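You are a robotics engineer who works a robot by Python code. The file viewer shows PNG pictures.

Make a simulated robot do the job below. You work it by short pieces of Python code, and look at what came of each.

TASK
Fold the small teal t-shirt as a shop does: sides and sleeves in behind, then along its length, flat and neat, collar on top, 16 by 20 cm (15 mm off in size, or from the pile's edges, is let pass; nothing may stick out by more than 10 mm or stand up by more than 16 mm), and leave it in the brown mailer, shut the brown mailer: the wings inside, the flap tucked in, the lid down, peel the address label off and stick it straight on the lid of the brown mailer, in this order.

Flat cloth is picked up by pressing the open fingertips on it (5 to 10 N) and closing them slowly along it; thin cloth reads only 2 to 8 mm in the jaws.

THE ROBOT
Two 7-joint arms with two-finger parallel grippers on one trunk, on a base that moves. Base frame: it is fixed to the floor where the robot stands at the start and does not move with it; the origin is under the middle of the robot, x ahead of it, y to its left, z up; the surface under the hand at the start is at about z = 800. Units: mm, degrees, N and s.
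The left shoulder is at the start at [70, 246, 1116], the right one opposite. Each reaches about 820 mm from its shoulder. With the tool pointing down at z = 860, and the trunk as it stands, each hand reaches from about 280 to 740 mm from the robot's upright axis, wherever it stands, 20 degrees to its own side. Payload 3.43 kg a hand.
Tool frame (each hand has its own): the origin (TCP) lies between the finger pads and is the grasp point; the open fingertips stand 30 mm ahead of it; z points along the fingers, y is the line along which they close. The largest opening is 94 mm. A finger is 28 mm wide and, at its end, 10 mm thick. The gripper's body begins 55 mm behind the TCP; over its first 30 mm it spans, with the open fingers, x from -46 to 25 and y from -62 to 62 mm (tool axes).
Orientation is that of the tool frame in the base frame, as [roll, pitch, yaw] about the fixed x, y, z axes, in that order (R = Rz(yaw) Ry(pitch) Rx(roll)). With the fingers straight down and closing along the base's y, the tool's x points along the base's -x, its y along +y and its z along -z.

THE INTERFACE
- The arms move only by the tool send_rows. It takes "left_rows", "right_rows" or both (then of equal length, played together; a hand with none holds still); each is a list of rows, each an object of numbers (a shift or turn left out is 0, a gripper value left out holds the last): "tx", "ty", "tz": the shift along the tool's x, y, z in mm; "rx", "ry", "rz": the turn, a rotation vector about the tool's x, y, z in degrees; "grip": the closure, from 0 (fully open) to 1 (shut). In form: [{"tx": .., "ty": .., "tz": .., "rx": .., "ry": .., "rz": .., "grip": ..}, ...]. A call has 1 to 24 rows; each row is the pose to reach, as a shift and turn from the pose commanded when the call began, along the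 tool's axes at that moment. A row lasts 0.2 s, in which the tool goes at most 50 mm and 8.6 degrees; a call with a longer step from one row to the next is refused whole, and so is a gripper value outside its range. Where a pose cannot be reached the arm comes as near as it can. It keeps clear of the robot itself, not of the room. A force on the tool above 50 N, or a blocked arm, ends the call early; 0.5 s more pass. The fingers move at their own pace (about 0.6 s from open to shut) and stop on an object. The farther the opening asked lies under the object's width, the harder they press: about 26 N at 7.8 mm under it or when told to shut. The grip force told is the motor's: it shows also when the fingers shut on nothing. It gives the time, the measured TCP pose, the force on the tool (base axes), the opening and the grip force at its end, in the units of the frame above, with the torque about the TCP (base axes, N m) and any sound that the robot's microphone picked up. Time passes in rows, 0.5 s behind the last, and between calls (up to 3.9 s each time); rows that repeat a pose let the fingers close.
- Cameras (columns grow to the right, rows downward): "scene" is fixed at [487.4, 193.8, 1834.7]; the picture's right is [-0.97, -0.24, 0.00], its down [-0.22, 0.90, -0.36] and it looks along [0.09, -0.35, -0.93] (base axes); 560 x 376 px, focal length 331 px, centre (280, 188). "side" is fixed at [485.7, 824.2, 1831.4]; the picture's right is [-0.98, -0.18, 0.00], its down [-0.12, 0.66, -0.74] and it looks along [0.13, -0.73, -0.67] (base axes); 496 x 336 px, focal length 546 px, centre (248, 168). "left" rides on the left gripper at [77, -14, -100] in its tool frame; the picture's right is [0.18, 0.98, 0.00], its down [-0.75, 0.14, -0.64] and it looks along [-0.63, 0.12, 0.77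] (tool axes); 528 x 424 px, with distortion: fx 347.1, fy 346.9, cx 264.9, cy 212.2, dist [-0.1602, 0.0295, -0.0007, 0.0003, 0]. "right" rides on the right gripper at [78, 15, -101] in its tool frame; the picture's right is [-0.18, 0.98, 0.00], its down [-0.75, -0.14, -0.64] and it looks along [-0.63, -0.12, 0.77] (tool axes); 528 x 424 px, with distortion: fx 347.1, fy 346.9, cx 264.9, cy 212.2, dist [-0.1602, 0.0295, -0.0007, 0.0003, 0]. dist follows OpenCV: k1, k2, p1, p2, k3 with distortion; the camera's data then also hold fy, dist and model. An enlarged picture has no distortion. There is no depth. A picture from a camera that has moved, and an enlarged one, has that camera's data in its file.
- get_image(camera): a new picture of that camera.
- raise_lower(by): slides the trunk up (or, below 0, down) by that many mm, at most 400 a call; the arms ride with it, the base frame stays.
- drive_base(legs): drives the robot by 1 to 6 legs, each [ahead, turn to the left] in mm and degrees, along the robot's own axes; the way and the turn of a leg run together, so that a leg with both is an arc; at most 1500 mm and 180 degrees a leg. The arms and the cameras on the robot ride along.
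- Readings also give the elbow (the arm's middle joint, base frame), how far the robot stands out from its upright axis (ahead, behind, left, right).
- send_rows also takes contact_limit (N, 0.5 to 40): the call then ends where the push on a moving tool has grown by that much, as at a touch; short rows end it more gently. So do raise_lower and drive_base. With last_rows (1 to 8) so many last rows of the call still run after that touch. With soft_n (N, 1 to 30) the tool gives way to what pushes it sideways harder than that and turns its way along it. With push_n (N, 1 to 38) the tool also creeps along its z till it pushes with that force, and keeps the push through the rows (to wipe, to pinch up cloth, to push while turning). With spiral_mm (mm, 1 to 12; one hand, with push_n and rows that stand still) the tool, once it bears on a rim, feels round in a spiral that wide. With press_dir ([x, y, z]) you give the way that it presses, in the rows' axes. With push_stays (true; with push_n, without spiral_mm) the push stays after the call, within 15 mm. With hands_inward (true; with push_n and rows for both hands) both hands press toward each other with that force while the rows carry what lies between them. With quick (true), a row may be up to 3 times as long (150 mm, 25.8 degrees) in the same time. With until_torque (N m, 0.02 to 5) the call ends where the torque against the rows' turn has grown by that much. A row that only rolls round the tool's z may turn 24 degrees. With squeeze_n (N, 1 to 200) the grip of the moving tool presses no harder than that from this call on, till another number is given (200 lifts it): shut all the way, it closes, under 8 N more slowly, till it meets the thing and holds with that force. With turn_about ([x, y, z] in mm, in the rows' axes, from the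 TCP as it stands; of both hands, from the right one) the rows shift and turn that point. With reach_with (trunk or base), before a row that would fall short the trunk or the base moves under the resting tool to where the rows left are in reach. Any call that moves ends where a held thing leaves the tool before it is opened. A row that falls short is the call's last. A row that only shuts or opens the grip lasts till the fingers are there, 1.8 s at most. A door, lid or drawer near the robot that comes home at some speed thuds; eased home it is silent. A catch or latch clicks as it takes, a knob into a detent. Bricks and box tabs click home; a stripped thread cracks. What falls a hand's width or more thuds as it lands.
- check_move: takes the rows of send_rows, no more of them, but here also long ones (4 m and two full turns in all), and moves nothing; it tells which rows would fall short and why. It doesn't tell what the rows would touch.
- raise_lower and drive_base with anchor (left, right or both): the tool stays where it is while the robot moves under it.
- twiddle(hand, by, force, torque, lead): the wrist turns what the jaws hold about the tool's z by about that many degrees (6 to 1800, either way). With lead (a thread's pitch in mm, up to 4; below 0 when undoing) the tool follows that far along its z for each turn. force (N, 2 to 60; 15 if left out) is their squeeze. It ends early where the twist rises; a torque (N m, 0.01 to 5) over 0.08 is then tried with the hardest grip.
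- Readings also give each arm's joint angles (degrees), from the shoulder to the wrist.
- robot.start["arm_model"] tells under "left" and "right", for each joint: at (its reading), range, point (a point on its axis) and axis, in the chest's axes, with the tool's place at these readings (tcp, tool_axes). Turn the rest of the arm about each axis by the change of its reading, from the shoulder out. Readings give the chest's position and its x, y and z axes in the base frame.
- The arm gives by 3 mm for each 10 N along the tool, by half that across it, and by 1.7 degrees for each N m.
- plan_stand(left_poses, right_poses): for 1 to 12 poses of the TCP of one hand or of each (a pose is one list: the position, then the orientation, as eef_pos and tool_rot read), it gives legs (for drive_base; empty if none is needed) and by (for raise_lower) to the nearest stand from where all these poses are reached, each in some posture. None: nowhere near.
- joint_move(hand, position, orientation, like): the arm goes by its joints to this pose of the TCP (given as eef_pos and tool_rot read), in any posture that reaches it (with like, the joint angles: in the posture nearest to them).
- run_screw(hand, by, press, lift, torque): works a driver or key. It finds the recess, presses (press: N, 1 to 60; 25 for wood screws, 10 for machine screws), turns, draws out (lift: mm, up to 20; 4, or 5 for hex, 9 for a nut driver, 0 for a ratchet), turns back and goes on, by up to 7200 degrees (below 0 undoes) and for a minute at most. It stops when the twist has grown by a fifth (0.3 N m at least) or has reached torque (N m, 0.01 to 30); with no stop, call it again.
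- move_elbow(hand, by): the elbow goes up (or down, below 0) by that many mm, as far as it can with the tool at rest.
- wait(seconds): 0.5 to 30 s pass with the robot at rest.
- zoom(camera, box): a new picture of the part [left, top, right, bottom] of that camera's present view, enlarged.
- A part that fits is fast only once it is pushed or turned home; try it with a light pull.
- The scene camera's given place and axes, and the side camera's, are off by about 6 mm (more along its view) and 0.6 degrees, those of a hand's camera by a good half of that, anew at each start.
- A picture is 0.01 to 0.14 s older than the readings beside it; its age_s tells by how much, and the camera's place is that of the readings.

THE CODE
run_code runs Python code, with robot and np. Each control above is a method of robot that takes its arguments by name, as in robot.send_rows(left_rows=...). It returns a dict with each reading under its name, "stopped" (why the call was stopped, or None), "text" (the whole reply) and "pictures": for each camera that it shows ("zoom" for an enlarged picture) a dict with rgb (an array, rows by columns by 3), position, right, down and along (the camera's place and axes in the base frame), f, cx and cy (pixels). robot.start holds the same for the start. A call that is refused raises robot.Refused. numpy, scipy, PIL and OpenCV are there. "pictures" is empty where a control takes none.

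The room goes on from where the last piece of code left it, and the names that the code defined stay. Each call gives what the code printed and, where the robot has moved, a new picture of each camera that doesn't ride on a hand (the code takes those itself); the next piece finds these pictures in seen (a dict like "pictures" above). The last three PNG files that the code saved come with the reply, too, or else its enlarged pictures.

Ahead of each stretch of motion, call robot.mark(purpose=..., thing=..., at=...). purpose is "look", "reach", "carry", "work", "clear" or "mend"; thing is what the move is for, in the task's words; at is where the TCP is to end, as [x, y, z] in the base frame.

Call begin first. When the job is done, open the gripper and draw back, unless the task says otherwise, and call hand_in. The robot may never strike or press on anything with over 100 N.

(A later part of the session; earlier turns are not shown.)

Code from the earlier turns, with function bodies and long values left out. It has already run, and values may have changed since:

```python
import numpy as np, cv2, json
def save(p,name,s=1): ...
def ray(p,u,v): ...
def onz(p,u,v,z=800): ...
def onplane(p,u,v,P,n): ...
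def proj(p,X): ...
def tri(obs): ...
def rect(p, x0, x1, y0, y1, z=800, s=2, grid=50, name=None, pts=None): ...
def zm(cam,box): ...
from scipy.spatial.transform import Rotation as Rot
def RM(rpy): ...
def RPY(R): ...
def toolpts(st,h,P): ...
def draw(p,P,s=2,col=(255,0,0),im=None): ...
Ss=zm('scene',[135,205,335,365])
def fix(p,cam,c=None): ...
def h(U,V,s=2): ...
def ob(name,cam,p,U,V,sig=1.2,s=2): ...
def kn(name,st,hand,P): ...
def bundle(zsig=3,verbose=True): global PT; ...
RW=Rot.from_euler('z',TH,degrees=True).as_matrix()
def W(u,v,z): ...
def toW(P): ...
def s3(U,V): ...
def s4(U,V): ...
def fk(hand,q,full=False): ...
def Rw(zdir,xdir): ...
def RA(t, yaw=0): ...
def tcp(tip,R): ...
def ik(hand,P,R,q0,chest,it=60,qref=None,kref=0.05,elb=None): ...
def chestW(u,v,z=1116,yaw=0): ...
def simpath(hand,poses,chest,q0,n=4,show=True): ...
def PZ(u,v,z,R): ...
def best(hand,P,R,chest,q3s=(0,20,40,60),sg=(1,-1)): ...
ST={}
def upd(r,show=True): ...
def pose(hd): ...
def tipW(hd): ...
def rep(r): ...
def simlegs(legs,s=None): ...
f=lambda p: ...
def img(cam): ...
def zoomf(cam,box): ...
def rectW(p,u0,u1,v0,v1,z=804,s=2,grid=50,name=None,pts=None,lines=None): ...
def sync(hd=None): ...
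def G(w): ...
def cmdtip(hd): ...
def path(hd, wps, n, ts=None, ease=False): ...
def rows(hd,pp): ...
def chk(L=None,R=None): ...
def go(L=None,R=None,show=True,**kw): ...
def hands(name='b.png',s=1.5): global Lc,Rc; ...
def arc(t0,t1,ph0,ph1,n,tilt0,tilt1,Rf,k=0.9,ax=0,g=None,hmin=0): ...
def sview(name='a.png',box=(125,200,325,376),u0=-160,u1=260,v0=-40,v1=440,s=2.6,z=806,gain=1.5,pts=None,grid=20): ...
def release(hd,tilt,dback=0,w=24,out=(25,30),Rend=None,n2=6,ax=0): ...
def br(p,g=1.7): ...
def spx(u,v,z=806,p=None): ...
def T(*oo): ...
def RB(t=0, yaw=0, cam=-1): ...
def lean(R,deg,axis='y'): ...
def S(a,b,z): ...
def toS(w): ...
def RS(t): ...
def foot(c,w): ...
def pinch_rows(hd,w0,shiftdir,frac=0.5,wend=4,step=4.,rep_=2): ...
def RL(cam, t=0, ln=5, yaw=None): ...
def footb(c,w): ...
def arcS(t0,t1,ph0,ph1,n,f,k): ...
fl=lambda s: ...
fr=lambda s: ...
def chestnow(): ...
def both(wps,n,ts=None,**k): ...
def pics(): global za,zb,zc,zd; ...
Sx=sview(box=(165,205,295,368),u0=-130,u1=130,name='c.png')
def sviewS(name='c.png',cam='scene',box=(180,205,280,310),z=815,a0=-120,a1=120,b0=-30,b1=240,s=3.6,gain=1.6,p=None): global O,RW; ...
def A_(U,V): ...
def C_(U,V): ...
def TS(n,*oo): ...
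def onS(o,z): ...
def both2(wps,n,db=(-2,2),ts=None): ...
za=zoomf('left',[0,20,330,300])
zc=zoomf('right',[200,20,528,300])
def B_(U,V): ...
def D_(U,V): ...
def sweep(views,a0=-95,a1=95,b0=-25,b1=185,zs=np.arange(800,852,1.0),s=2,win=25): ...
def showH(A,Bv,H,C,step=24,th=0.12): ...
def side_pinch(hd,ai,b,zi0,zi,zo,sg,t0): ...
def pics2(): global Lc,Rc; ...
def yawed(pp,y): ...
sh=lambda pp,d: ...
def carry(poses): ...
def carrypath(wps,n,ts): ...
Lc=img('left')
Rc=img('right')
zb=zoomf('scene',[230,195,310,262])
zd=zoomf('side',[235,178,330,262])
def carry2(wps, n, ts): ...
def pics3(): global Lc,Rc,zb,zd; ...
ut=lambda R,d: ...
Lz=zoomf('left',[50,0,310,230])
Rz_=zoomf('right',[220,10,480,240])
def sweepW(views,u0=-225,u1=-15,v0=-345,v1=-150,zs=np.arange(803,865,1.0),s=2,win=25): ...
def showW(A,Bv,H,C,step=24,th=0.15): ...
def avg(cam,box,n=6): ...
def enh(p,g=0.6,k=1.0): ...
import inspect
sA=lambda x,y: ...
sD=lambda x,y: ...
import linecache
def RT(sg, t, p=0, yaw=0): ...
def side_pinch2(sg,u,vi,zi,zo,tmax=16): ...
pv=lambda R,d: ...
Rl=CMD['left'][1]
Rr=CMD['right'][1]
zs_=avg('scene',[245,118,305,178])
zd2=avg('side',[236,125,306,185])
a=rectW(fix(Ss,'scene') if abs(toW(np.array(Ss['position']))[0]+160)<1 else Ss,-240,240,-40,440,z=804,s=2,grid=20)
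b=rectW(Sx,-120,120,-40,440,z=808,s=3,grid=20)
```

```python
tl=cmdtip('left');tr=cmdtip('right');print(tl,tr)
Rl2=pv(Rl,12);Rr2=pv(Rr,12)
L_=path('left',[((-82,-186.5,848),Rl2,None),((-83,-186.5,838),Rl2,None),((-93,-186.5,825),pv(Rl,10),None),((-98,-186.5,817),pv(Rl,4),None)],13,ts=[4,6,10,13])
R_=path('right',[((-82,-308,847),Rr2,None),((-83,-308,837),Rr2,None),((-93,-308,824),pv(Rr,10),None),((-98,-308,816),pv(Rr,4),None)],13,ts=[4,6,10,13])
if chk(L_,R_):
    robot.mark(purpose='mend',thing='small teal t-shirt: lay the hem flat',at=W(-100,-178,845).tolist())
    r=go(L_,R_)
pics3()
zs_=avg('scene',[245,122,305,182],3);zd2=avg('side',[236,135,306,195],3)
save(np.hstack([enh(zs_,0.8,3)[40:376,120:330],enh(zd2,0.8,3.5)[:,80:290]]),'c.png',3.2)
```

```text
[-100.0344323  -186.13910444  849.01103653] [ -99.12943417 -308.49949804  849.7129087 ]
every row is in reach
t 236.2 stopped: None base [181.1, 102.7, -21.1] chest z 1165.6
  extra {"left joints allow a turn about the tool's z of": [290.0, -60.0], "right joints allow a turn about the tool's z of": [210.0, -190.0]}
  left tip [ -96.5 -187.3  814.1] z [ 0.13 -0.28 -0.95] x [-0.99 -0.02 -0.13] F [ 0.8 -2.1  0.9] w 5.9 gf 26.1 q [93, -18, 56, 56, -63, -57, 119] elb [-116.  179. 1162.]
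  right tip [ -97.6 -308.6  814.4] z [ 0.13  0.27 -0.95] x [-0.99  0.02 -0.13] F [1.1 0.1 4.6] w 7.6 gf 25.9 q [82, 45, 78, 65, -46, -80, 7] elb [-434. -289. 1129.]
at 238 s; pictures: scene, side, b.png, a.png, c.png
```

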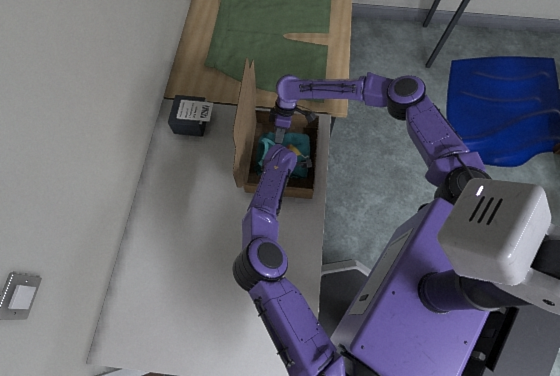

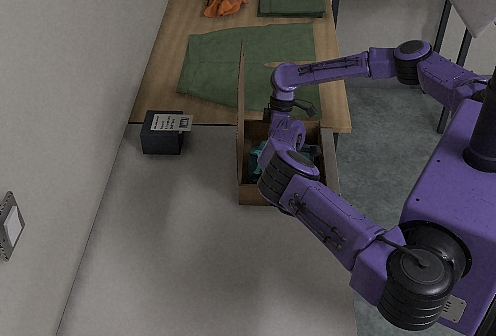

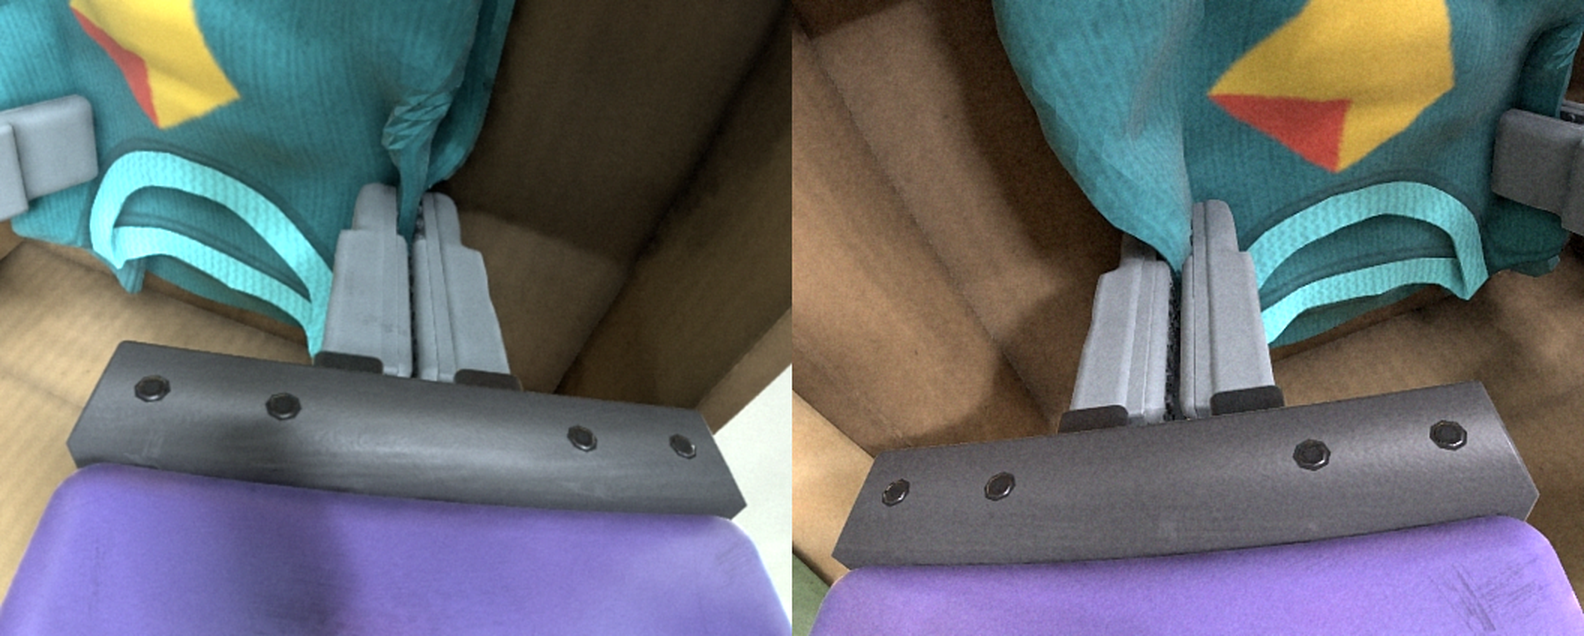

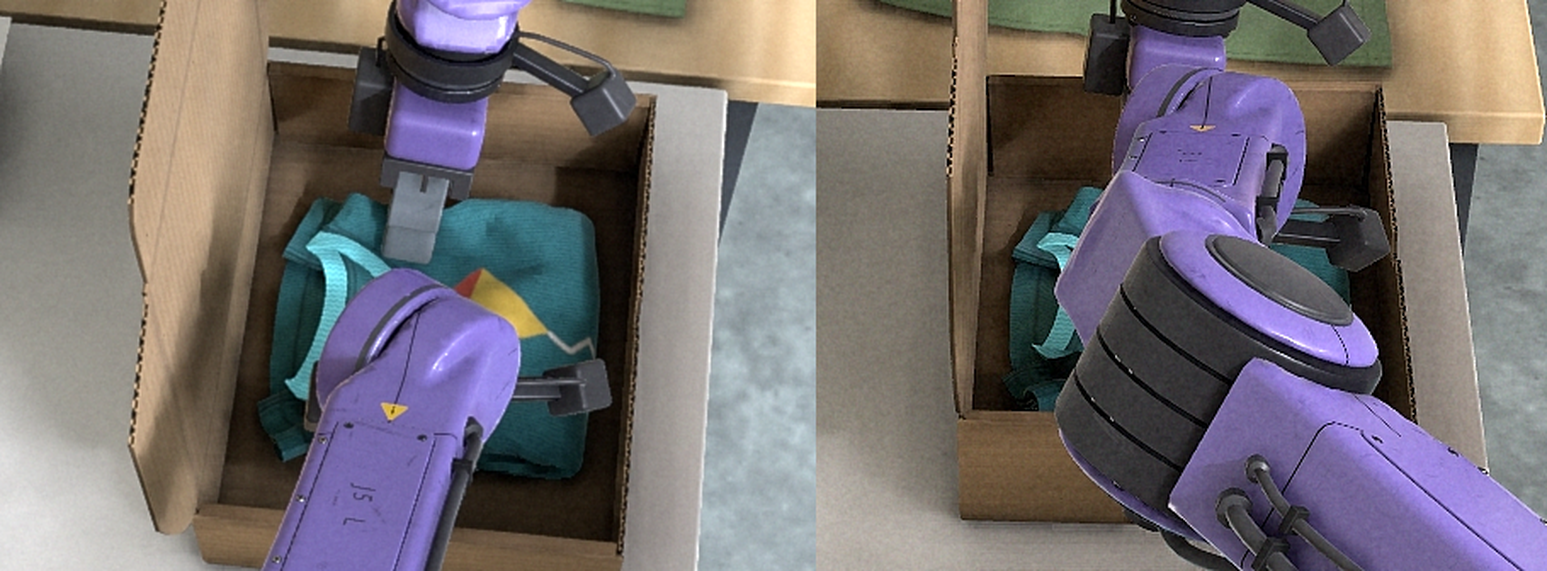

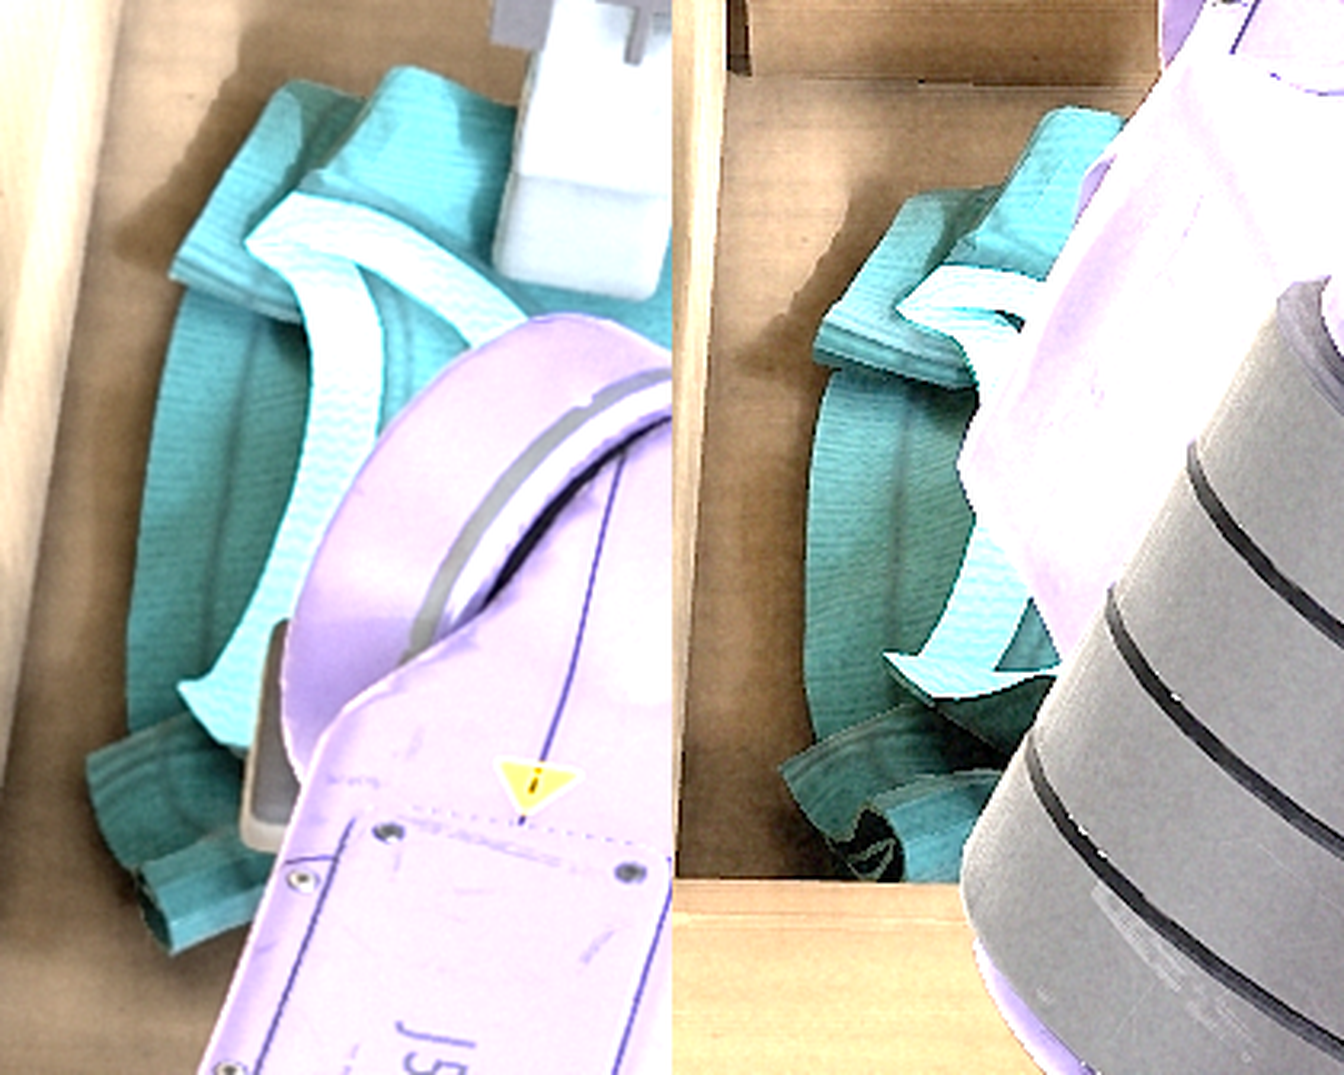

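```python
print([toW(onz(*sA(x,y),807)).round(0) for x,y in((185,290),(145,500),(128,720))],[toW(onz(*sD(x,y),807)).round(0) for x,y in((835,372),(806,560),(812,740))])
tl=cmdtip('left');tr=cmdtip('right')
L_=path('left',[(tl+[0,9,0.5],RT(1,12,5),24),(tl+[0,19,1.5],RT(1,8,3),44),(tl+[0,19,1.5],None,44)],7,ts=[3,6,7])
R_=path('right',[(tr+[0,-8,1.5],RT(-1,12,5),24),(tr+[0,-18,2],RT(-1,8,3),44),(tr+[0,-18,2],None,44)],7,ts=[3,6,7])
if chk(L_,R_):
    robot.mark(purpose='clear',thing='small teal t-shirt',at=W(-98,-165,848).tolist())
    r=go(L_,R_)
pics3()
```

```text
[array([ -30., -296.,  807.]), array([ -28., -253.,  807.]), array([ -31., -211.,  807.])] [array([ -31., -299.,  807.]), array([ -28., -254.,  807.]), array([ -31., -212.,  807.])]
every row is in reach
t 239.4 stopped: None base [181.1, 102.7, -21.1] chest z 1166.1
  extra {"left joints allow a turn about the tool's z of": [290.0, -60.0], "right joints allow a turn about the tool's z of": [200.0, -190.0]}
  left tip [ -97.4 -168.3  815. ] z [ 0.05 -0.14 -0.99] x [-1.   -0.01 -0.05] F [ 0.5 -1.2 -0.3] w 44.0 gf 0.4 q [90, -18, 59, 49, -53, -69, 114] elb [-121.  177. 1153.]
  right tip [ -98.1 -326.6  814.3] z [ 0.05  0.14 -0.99] x [-1.    0.01 -0.05] F [-0.6 -0.   0.2] w 44.2 gf 0.0 q [84, 42, 76, 63, -53, -84, 13] elb [-419. -284. 1134.]
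at 240 s; pictures: scene, side, b.png, a.png
```

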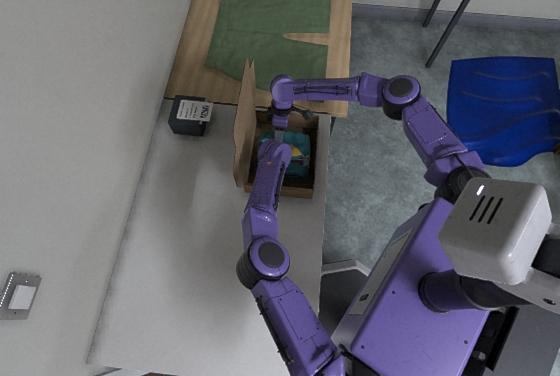

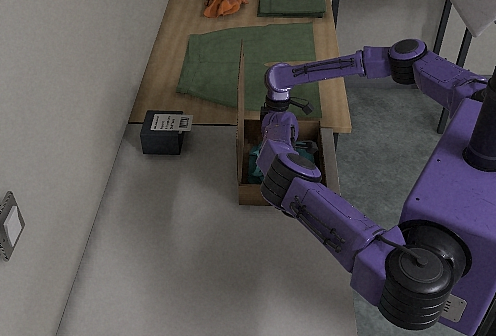

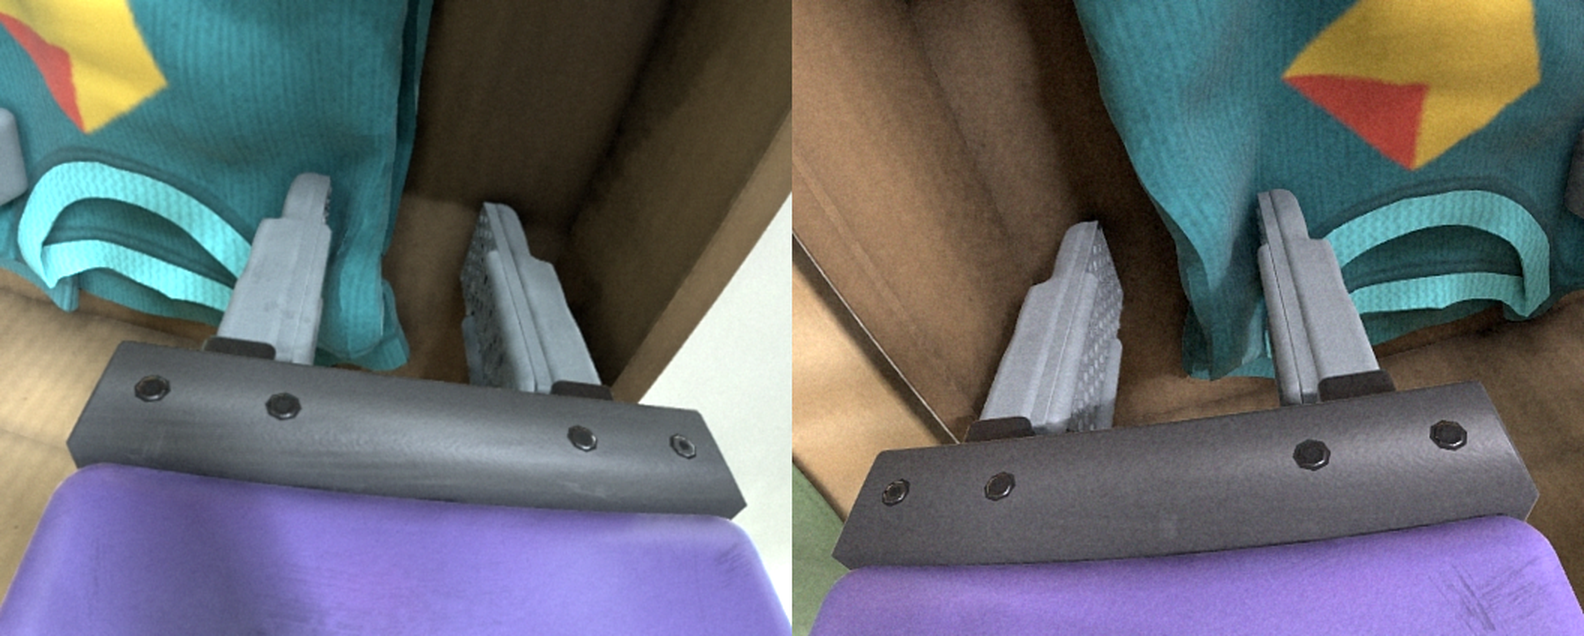

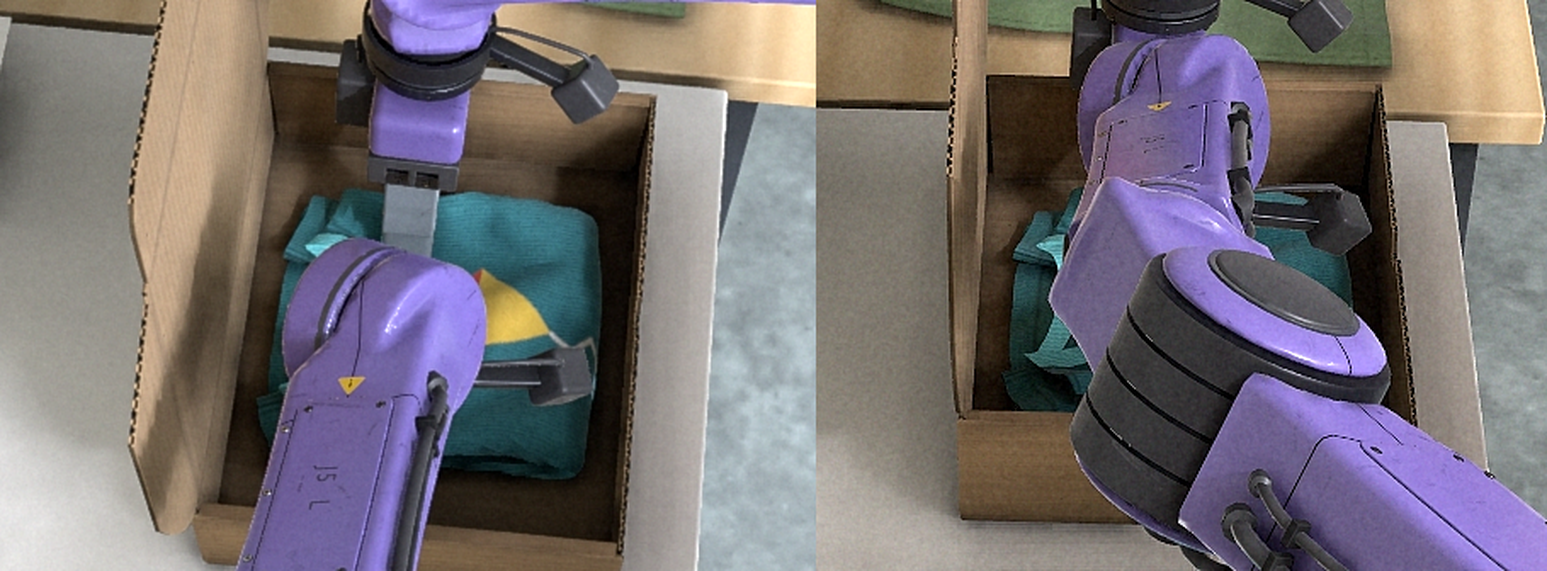

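```python
zb0=avg('scene',[245,122,325,192],3)
tl=cmdtip('left');tr=cmdtip('right')
L_=path('left',[(tl+[0,0,-3.2],None,None),(tl+[10,3,-3.2],None,None)],6,ts=[2,6])
R_=path('right',[(tr+[0,0,-2.5],None,None),(tr+[10,-3,-2.5],None,None)],6,ts=[2,6])
if chk(L_,R_):
    robot.mark(purpose='work',thing='small teal t-shirt: smooth to length',at=W(-88,-163,845).tolist())
    r=go(L_,R_)
zb1=avg('scene',[245,122,325,192],3);hands()
save(np.hstack([np.clip(rectW(p_,-240,0,-380,-100,z=812,s=2.6,grid=10)*1.8,0,255).astype(np.uint8) for p_ in (zb0,zb1)]),'a.png',1)
```

```text
every row is in reach
t 241.2 stopped: None base [181.1, 102.7, -21.1] chest z 1165.4
  extra {"left joints allow a turn about the tool's z of": [290.0, -60.0], "right joints allow a turn about the tool's z of": [200.0, -190.0]}
  left tip [ -88.  -165.3  812. ] z [ 0.05 -0.14 -0.99] x [-1.   -0.01 -0.05] F [-0.7 -0.9  0.2] w 44.1 gf 0.1 q [89, -17, 60, 49, -54, -70, 113] elb [-116.  180. 1147.]
  right tip [ -89.1 -329.4  812.2] z [ 0.05  0.14 -0.99] x [-1.    0.01 -0.05] F [-1.5  0.5  0.7] w 44.4 gf 0.7 q [83, 39, 76, 59, -52, -84, 12] elb [-408. -278. 1131.]
at 241 s; pictures: scene, side, b.png, a.png
```

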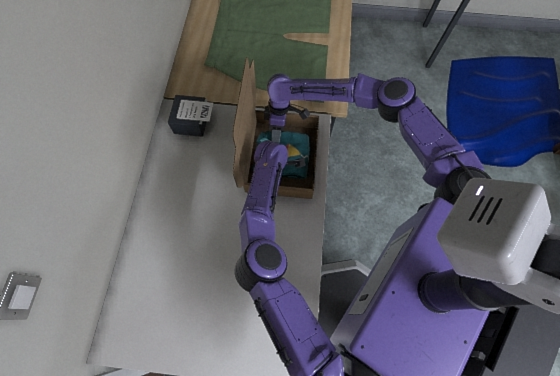

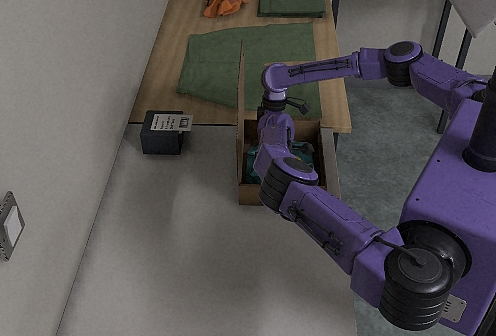

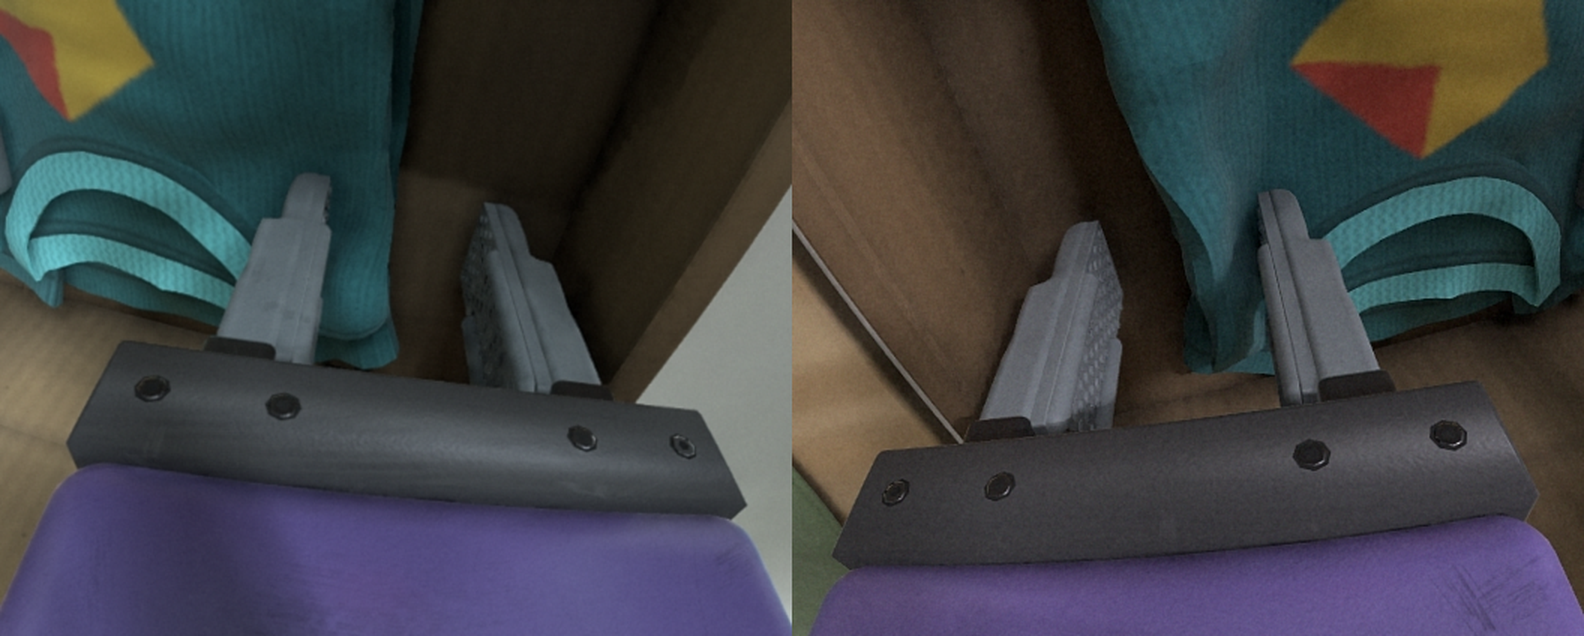

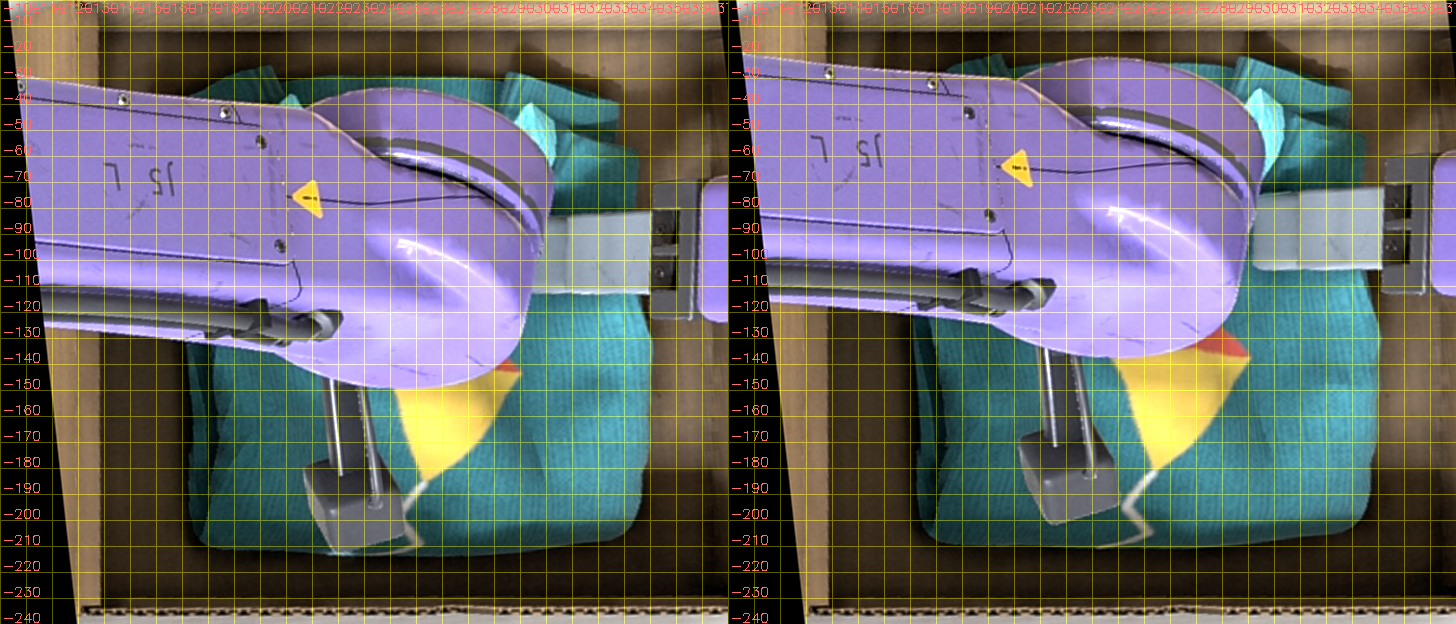

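```python
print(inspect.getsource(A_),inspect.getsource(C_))
Aa=lambda U,V:(za,U/1.5,V/1.5);Cc=lambda U,V:(zc,(U-792)/1.5,V/1.5)
kb=T(Aa(158,330),Cc(1447,321));kt=T(Aa(399,381),Cc(1195,337));cf=T(Aa(429,360),Cc(1161,365));km=T(Aa(308,380),Cc(1295,342));kn=T(Aa(332,423),Cc(1296,237))
print('then: tail-top',np.linalg.norm(kb-kt),'tail-near',np.linalg.norm(kb-kn),'tail-mid',np.linalg.norm(kb-km))
Ll=lambda U,V:(Lz,U/1.6,V/1.6);Rr_=lambda U,V:(Rz_,(U-845)/1.6,V/1.6)
kb2=T(Ll(410,211),Rr_(1235,231));kt2=T(Ll(383,434),Rr_(1203,461));km2=T(Ll(383,360),Rr_(1214,389));kf2=T(Ll(469,399),Rr_(1305,387));s1=T(Ll(446,170),Rr_(1274,174));s2=T(Ll(414,120),Rr_(1238,139))
print('now: tail-top',np.linalg.norm(kb2-kt2),'tail-mid',np.linalg.norm(kb2-km2))
save(np.hstack([br(za,1.7),br(zc,1.7)]),'b.png',1.5)
```

```text
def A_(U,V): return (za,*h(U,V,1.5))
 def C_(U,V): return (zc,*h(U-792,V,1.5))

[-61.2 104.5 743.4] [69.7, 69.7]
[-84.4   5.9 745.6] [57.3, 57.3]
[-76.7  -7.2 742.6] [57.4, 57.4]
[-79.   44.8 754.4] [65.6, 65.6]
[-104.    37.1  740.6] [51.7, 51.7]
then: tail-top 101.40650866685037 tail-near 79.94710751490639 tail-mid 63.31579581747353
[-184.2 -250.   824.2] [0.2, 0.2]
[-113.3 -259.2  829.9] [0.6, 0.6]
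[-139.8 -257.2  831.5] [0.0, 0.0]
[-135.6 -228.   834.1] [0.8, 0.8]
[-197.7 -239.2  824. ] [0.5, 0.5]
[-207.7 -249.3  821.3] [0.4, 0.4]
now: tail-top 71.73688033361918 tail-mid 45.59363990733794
at 241 s; pictures: b.png
```

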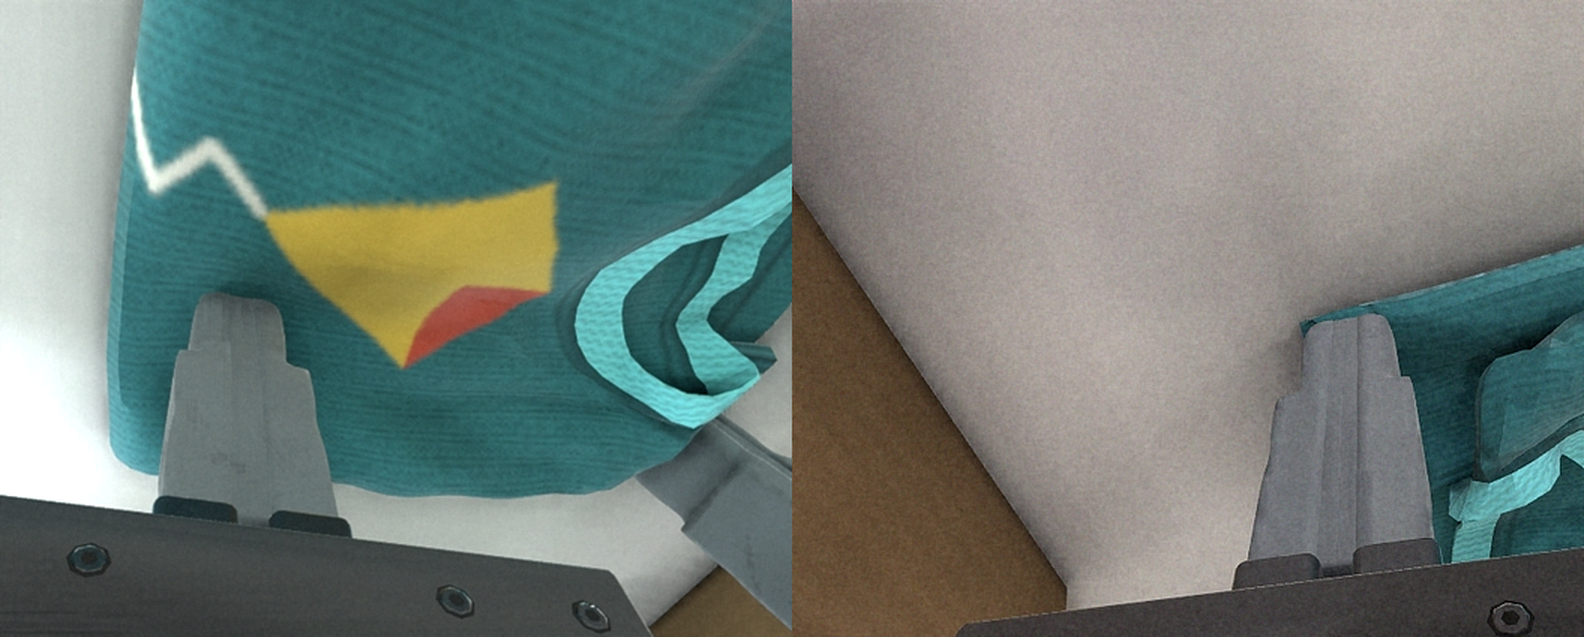

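```python
tl=cmdtip('left');tr=cmdtip('right')
def Rpin(t,l): # closing along u, camera to -v, fingers lean to +u by t and to +v by l
    t=np.radians(t);return ut(Rw([np.sin(t),0,-np.cos(t)],[0,-1,0]),l)
print((RW.T@Rpin(27,5)).round(2).T)
Lp=path('left',[(tl+[0,5,1.5],RT(1,6,3),34),(tl+[0,7,4],RT(1,6,3),30),(tl+[-3,7,40],RT(1,7,4),28),((-150,-190,885),RT(1,18,7),5),((-166,-256,850),RT(1,28,8),0)],22,ts=[3,5,8,15,22])
Rp=path('right',[(tr+[0,-6,1.5],RT(-1,6,3),34),(tr+[0,-8,4],RT(-1,6,3),30),(tr+[-2,-6,45],RT(-1,6,4),28),((-75,-300,885),Rot.from_euler('z',-35,degrees=True).as_matrix()@Rpin(20,8),5),((-42,-258,850),Rpin(27,5),0)],22,ts=[3,5,8,16,22])
ok=chk(Lp,Rp)
def clr(pp,hd):
    # clearance of a coarse gripper model from the lid plane and the wall tops
    out=[]
    for tip,R,g in pp:
        Rr=RW.T@R;w=94*(1-g)/2
        pts=[(x,y,z) for x in(-25,25) for y in(-62,62) for z in(-85,-110)]+[(-47,y,z) for y in(-30,30) for z in(-95,-150)]+[(x,y,z) for x in(-14,14) for y,z in((w+10,0),(-w-10,0),(w+20,-85),(-w-20,-85))]
        P=tip+np.array(pts)@Rr.T;wr=tip-220*Rr[:,2]
        out.append((round(P[:,0].max()),round(wr[0]+70),round(P[:8,2].min()),round(P[:,1].min()),round(P[:,1].max())))
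    return out
print(clr(Rp,'right'));print(clr(Lp,'left'))
```

```text
[[ 0.   -1.   -0.09]
 [-0.89  0.04 -0.45]
 [ 0.45  0.08 -0.89]]
every row is in reach
[(-46, -30, 891, -407, -281), (-46, -30, 892, -408, -282), (-46, -30, 894, -408, -282), (-46, -30, 895, -410, -283), (-46, -30, 896, -410, -284), (-47, -31, 906, -410, -284), (-49, -34, 924, -409, -283), (-50, -35, 937, -408, -282), (-49, -40, 944, -405, -275), (-48, -46, 952, -400, -267), (-48, -52, 952, -393, -260), (-49, -58, 951, -386, -252), (-50, -64, 949, -378, -246), (-47, -70, 947, -369, -240), (-46, -77, 944, -359, -236), (-45, -83, 940, -349, -231), (-43, -85, 937, -341, -229), (-40, -85, 931, -333, -227), (-36, -84, 924, -323, -225), (-33, -81, 916, -314, -223), (-29, -77, 906, -304, -220), (-25, -72, 895, -294, -217)]
[(-46, -30, 891, -213, -87), (-46, -30, 892, -213, -86), (-46, -30, 893, -212, -86), (-46, -30, 894, -211, -85), (-46, -30, 896, -210, -84), (-47, -31, 904, -210, -84), (-49, -34, 919, -209, -83), (-51, -36, 930, -209, -82), (-55, -42, 935, -208, -81), (-64, -52, 938, -208, -81), (-75, -63, 942, -210, -82), (-87, -76, 944, -213, -85), (-99, -89, 945, -216, -89), (-108, -99, 945, -220, -92), (-115, -107, 943, -224, -96), (-119, -111, 940, -228, -101), (-122, -115, 936, -234, -107), (-125, -118, 930, -240, -113), (-128, -121, 922, -247, -121), (-130, -124, 914, -255, -130), (-132, -126, 904, -264, -139), (-133, -127, 892, -273, -148)]
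at 241 s; pictures: scene, side
```

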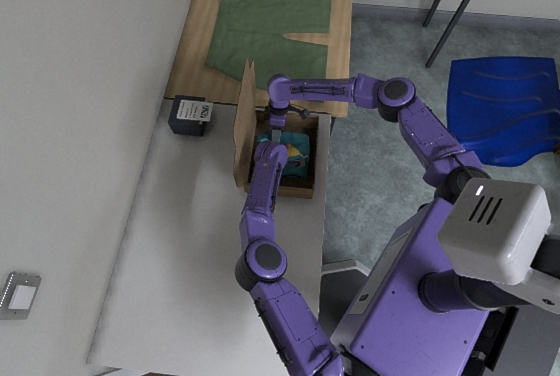

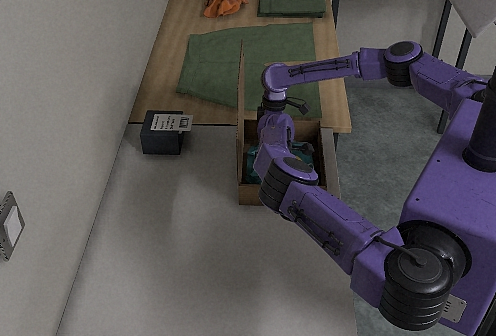

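```python
robot.mark(purpose='work',thing='small teal t-shirt: smooth the sides',at=W(-88,-155,848).tolist())
r=go(Lp[:5],Rp[:5],show=False)
robot.mark(purpose='reach',thing='small teal t-shirt: hem and fold end',at=W(-170,-242,876).tolist())
r=go(Lp[5:],Rp[5:])
pics3()
```

```text
!! left off by 4.7
!! left off by 4.7
!! right off by 4.9
t 246.5 stopped: None base [181.1, 102.7, -21.1] chest z 1165.6
  extra {"left joints allow a turn about the tool's z of": [220.0, -40.0], "right joints allow a turn about the tool's z of": [240.0, -100.0]}
  left tip [-164.8 -257.3  845.6] z [ 0.14 -0.46 -0.88] x [-0.99 -0.07 -0.12] F [ 0.4 -1.8 -0.9] w 0.0 gf 18.8 q [86, -24, 68, 52, -85, -56, 132] elb [-144.  162. 1137.]
  right tip [ -41.6 -259.1  845.2] z [ 0.45  0.08 -0.89] x [-0.   -1.   -0.09] F [-2.3 -1.5  0.5] w 0.0 gf 20.5 q [80, 51, 84, 89, -80, -57, -64] elb [-464. -298. 1127.]
at 246 s; pictures: scene, side, b.png, a.png
```

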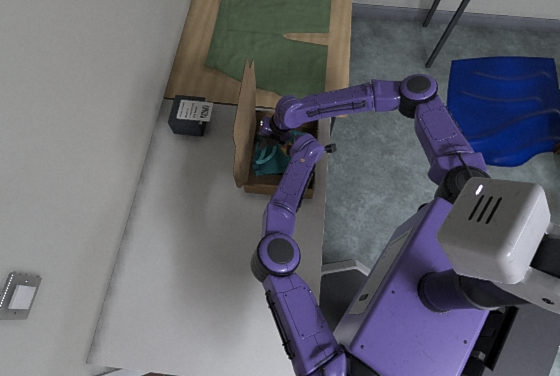

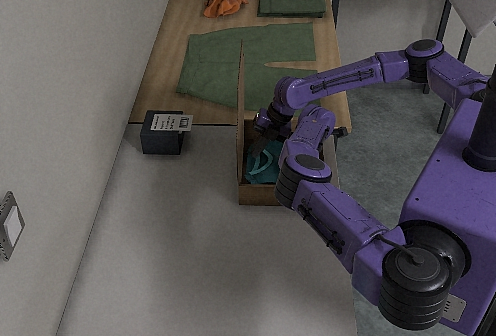

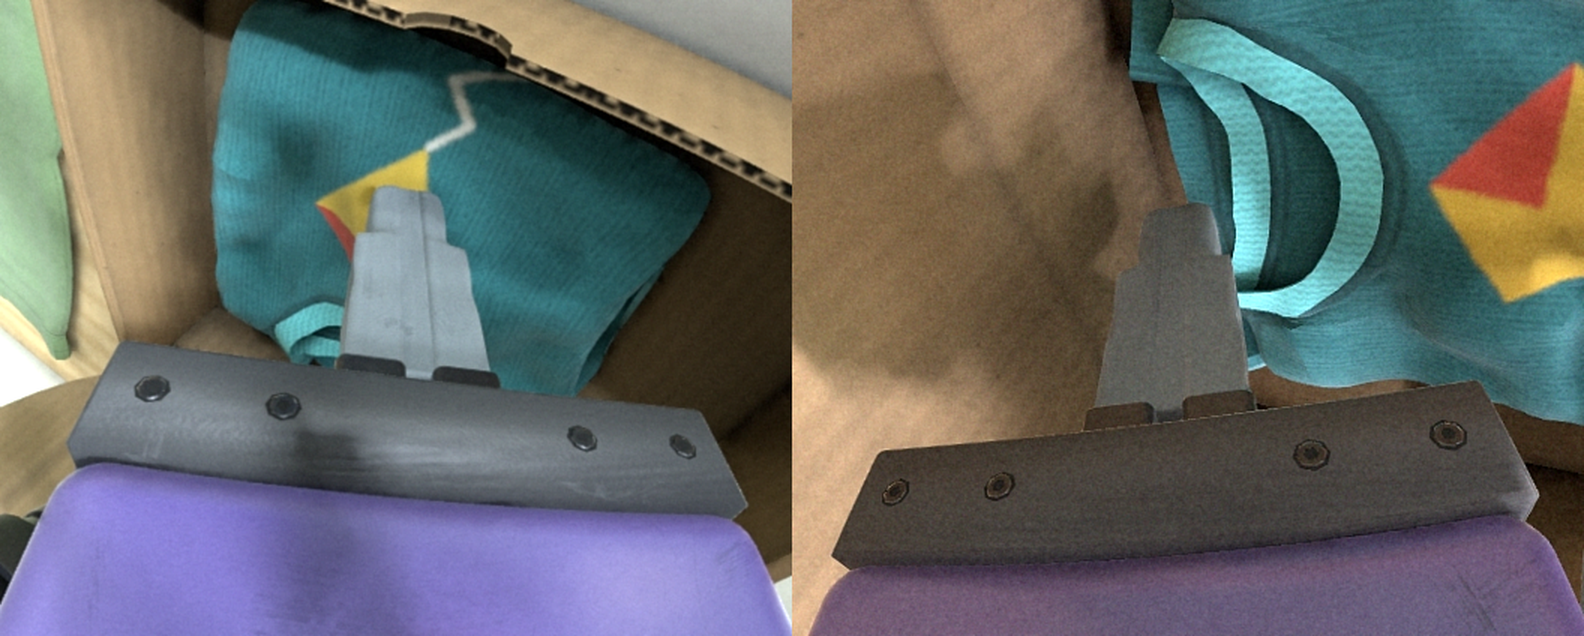

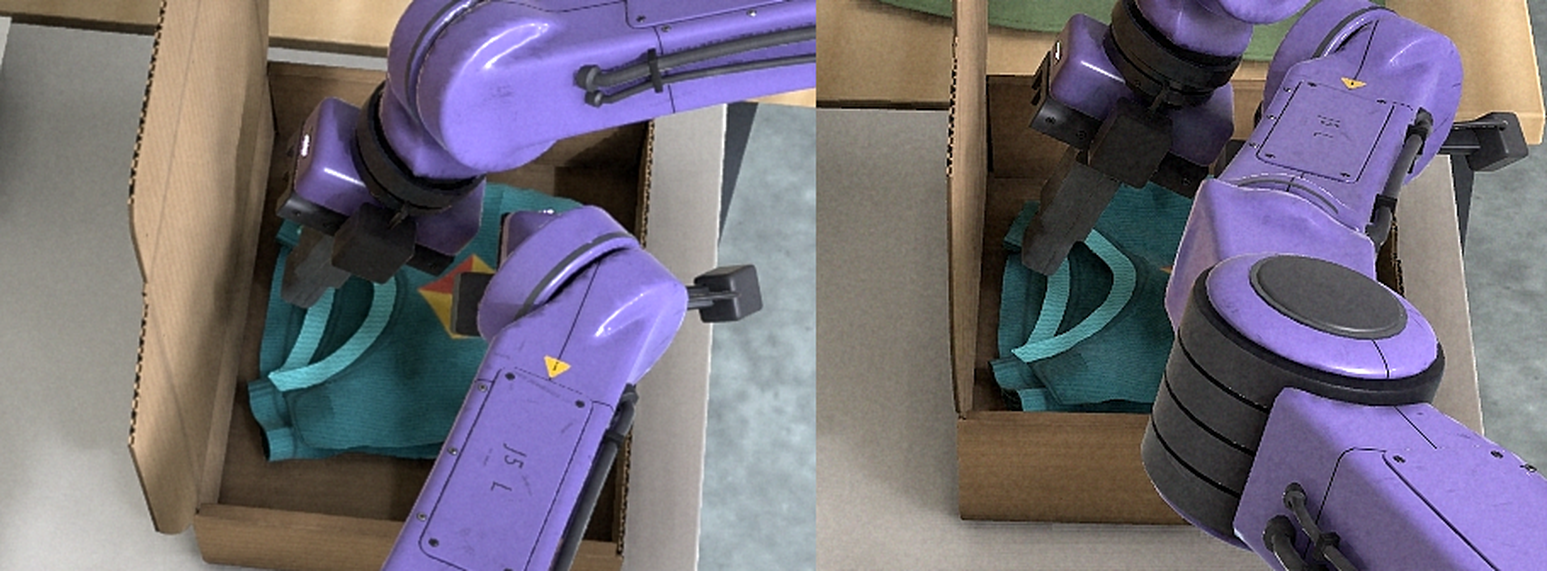

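```python
def three(zL=816,zR=808,zS=810):
    global Lc,Rc,zb1
    Lc=img('left');Rc=img('right');zb1=avg('scene',[245,122,325,192],3)
    ims=[np.clip(rectW(p_,-240,0,-360,-140,z=z,s=2.4,grid=20)*k,0,255).astype(np.uint8) for p_,z,k in ((Lc,zL,1.6),(Rc,zR,1.6),(zb1,zS,2))]
    save(np.hstack(ims),'a.png',1)
three()
A3=lambda U,V:(zb,U/1.7+40,V/1.7);D3=lambda U,V:(zd,(U-816)/1.7+30,V/1.7);L3=lambda U,V:(Lc,U/1.5,V/1.5);R3=lambda U,V:(Rc,(U-792)/1.5,V/1.5)
print('left collar tip');T(A3(267,374),D3(1012,350),R3(1160,55))
print('kite top');T(A3(418,290),R3(1431,186))
print('kite right');T(L3(317,203),R3(1508,302),A3(476,254))
```

```text
left collar tip
[ -15.9 -271.7  757.4] [24.0, 14.8, 23.9]
kite top
[-108.1 -273.3  828.3] [0.6, 0.6]
kite right
[-141.6 -280.5  855. ] [20.5, 19.8, 4.2]
at 246 s; pictures: a.png
```

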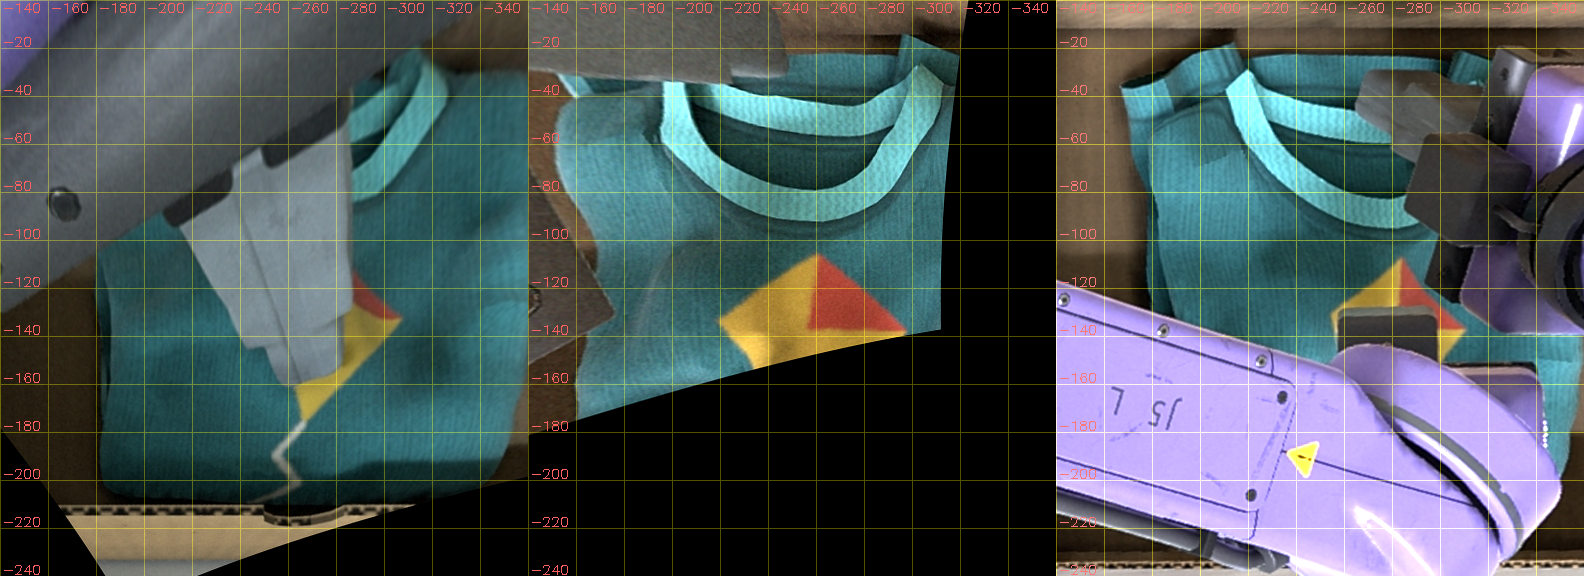

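```python
zs_=avg('scene',[245,120,315,190],3);zd2=avg('side',[236,128,316,198],3)
save(np.hstack([enh(zs_,0.8,2.6)[:,90:470],np.pad(enh(zd2,0.8,3)[:,50:440],((0,40),(0,0),(0,0)))]),'a.png',2)
Lq=avg('left',[110,0,500,290],2);Rq=avg('right',[200,0,528,300],2)
save(np.hstack([enh(Lq,0.8,1.6),enh(Rq,0.8,1.6)]),'b.png',1.5)
```

```text
at 246 s; pictures: a.png, b.png
```

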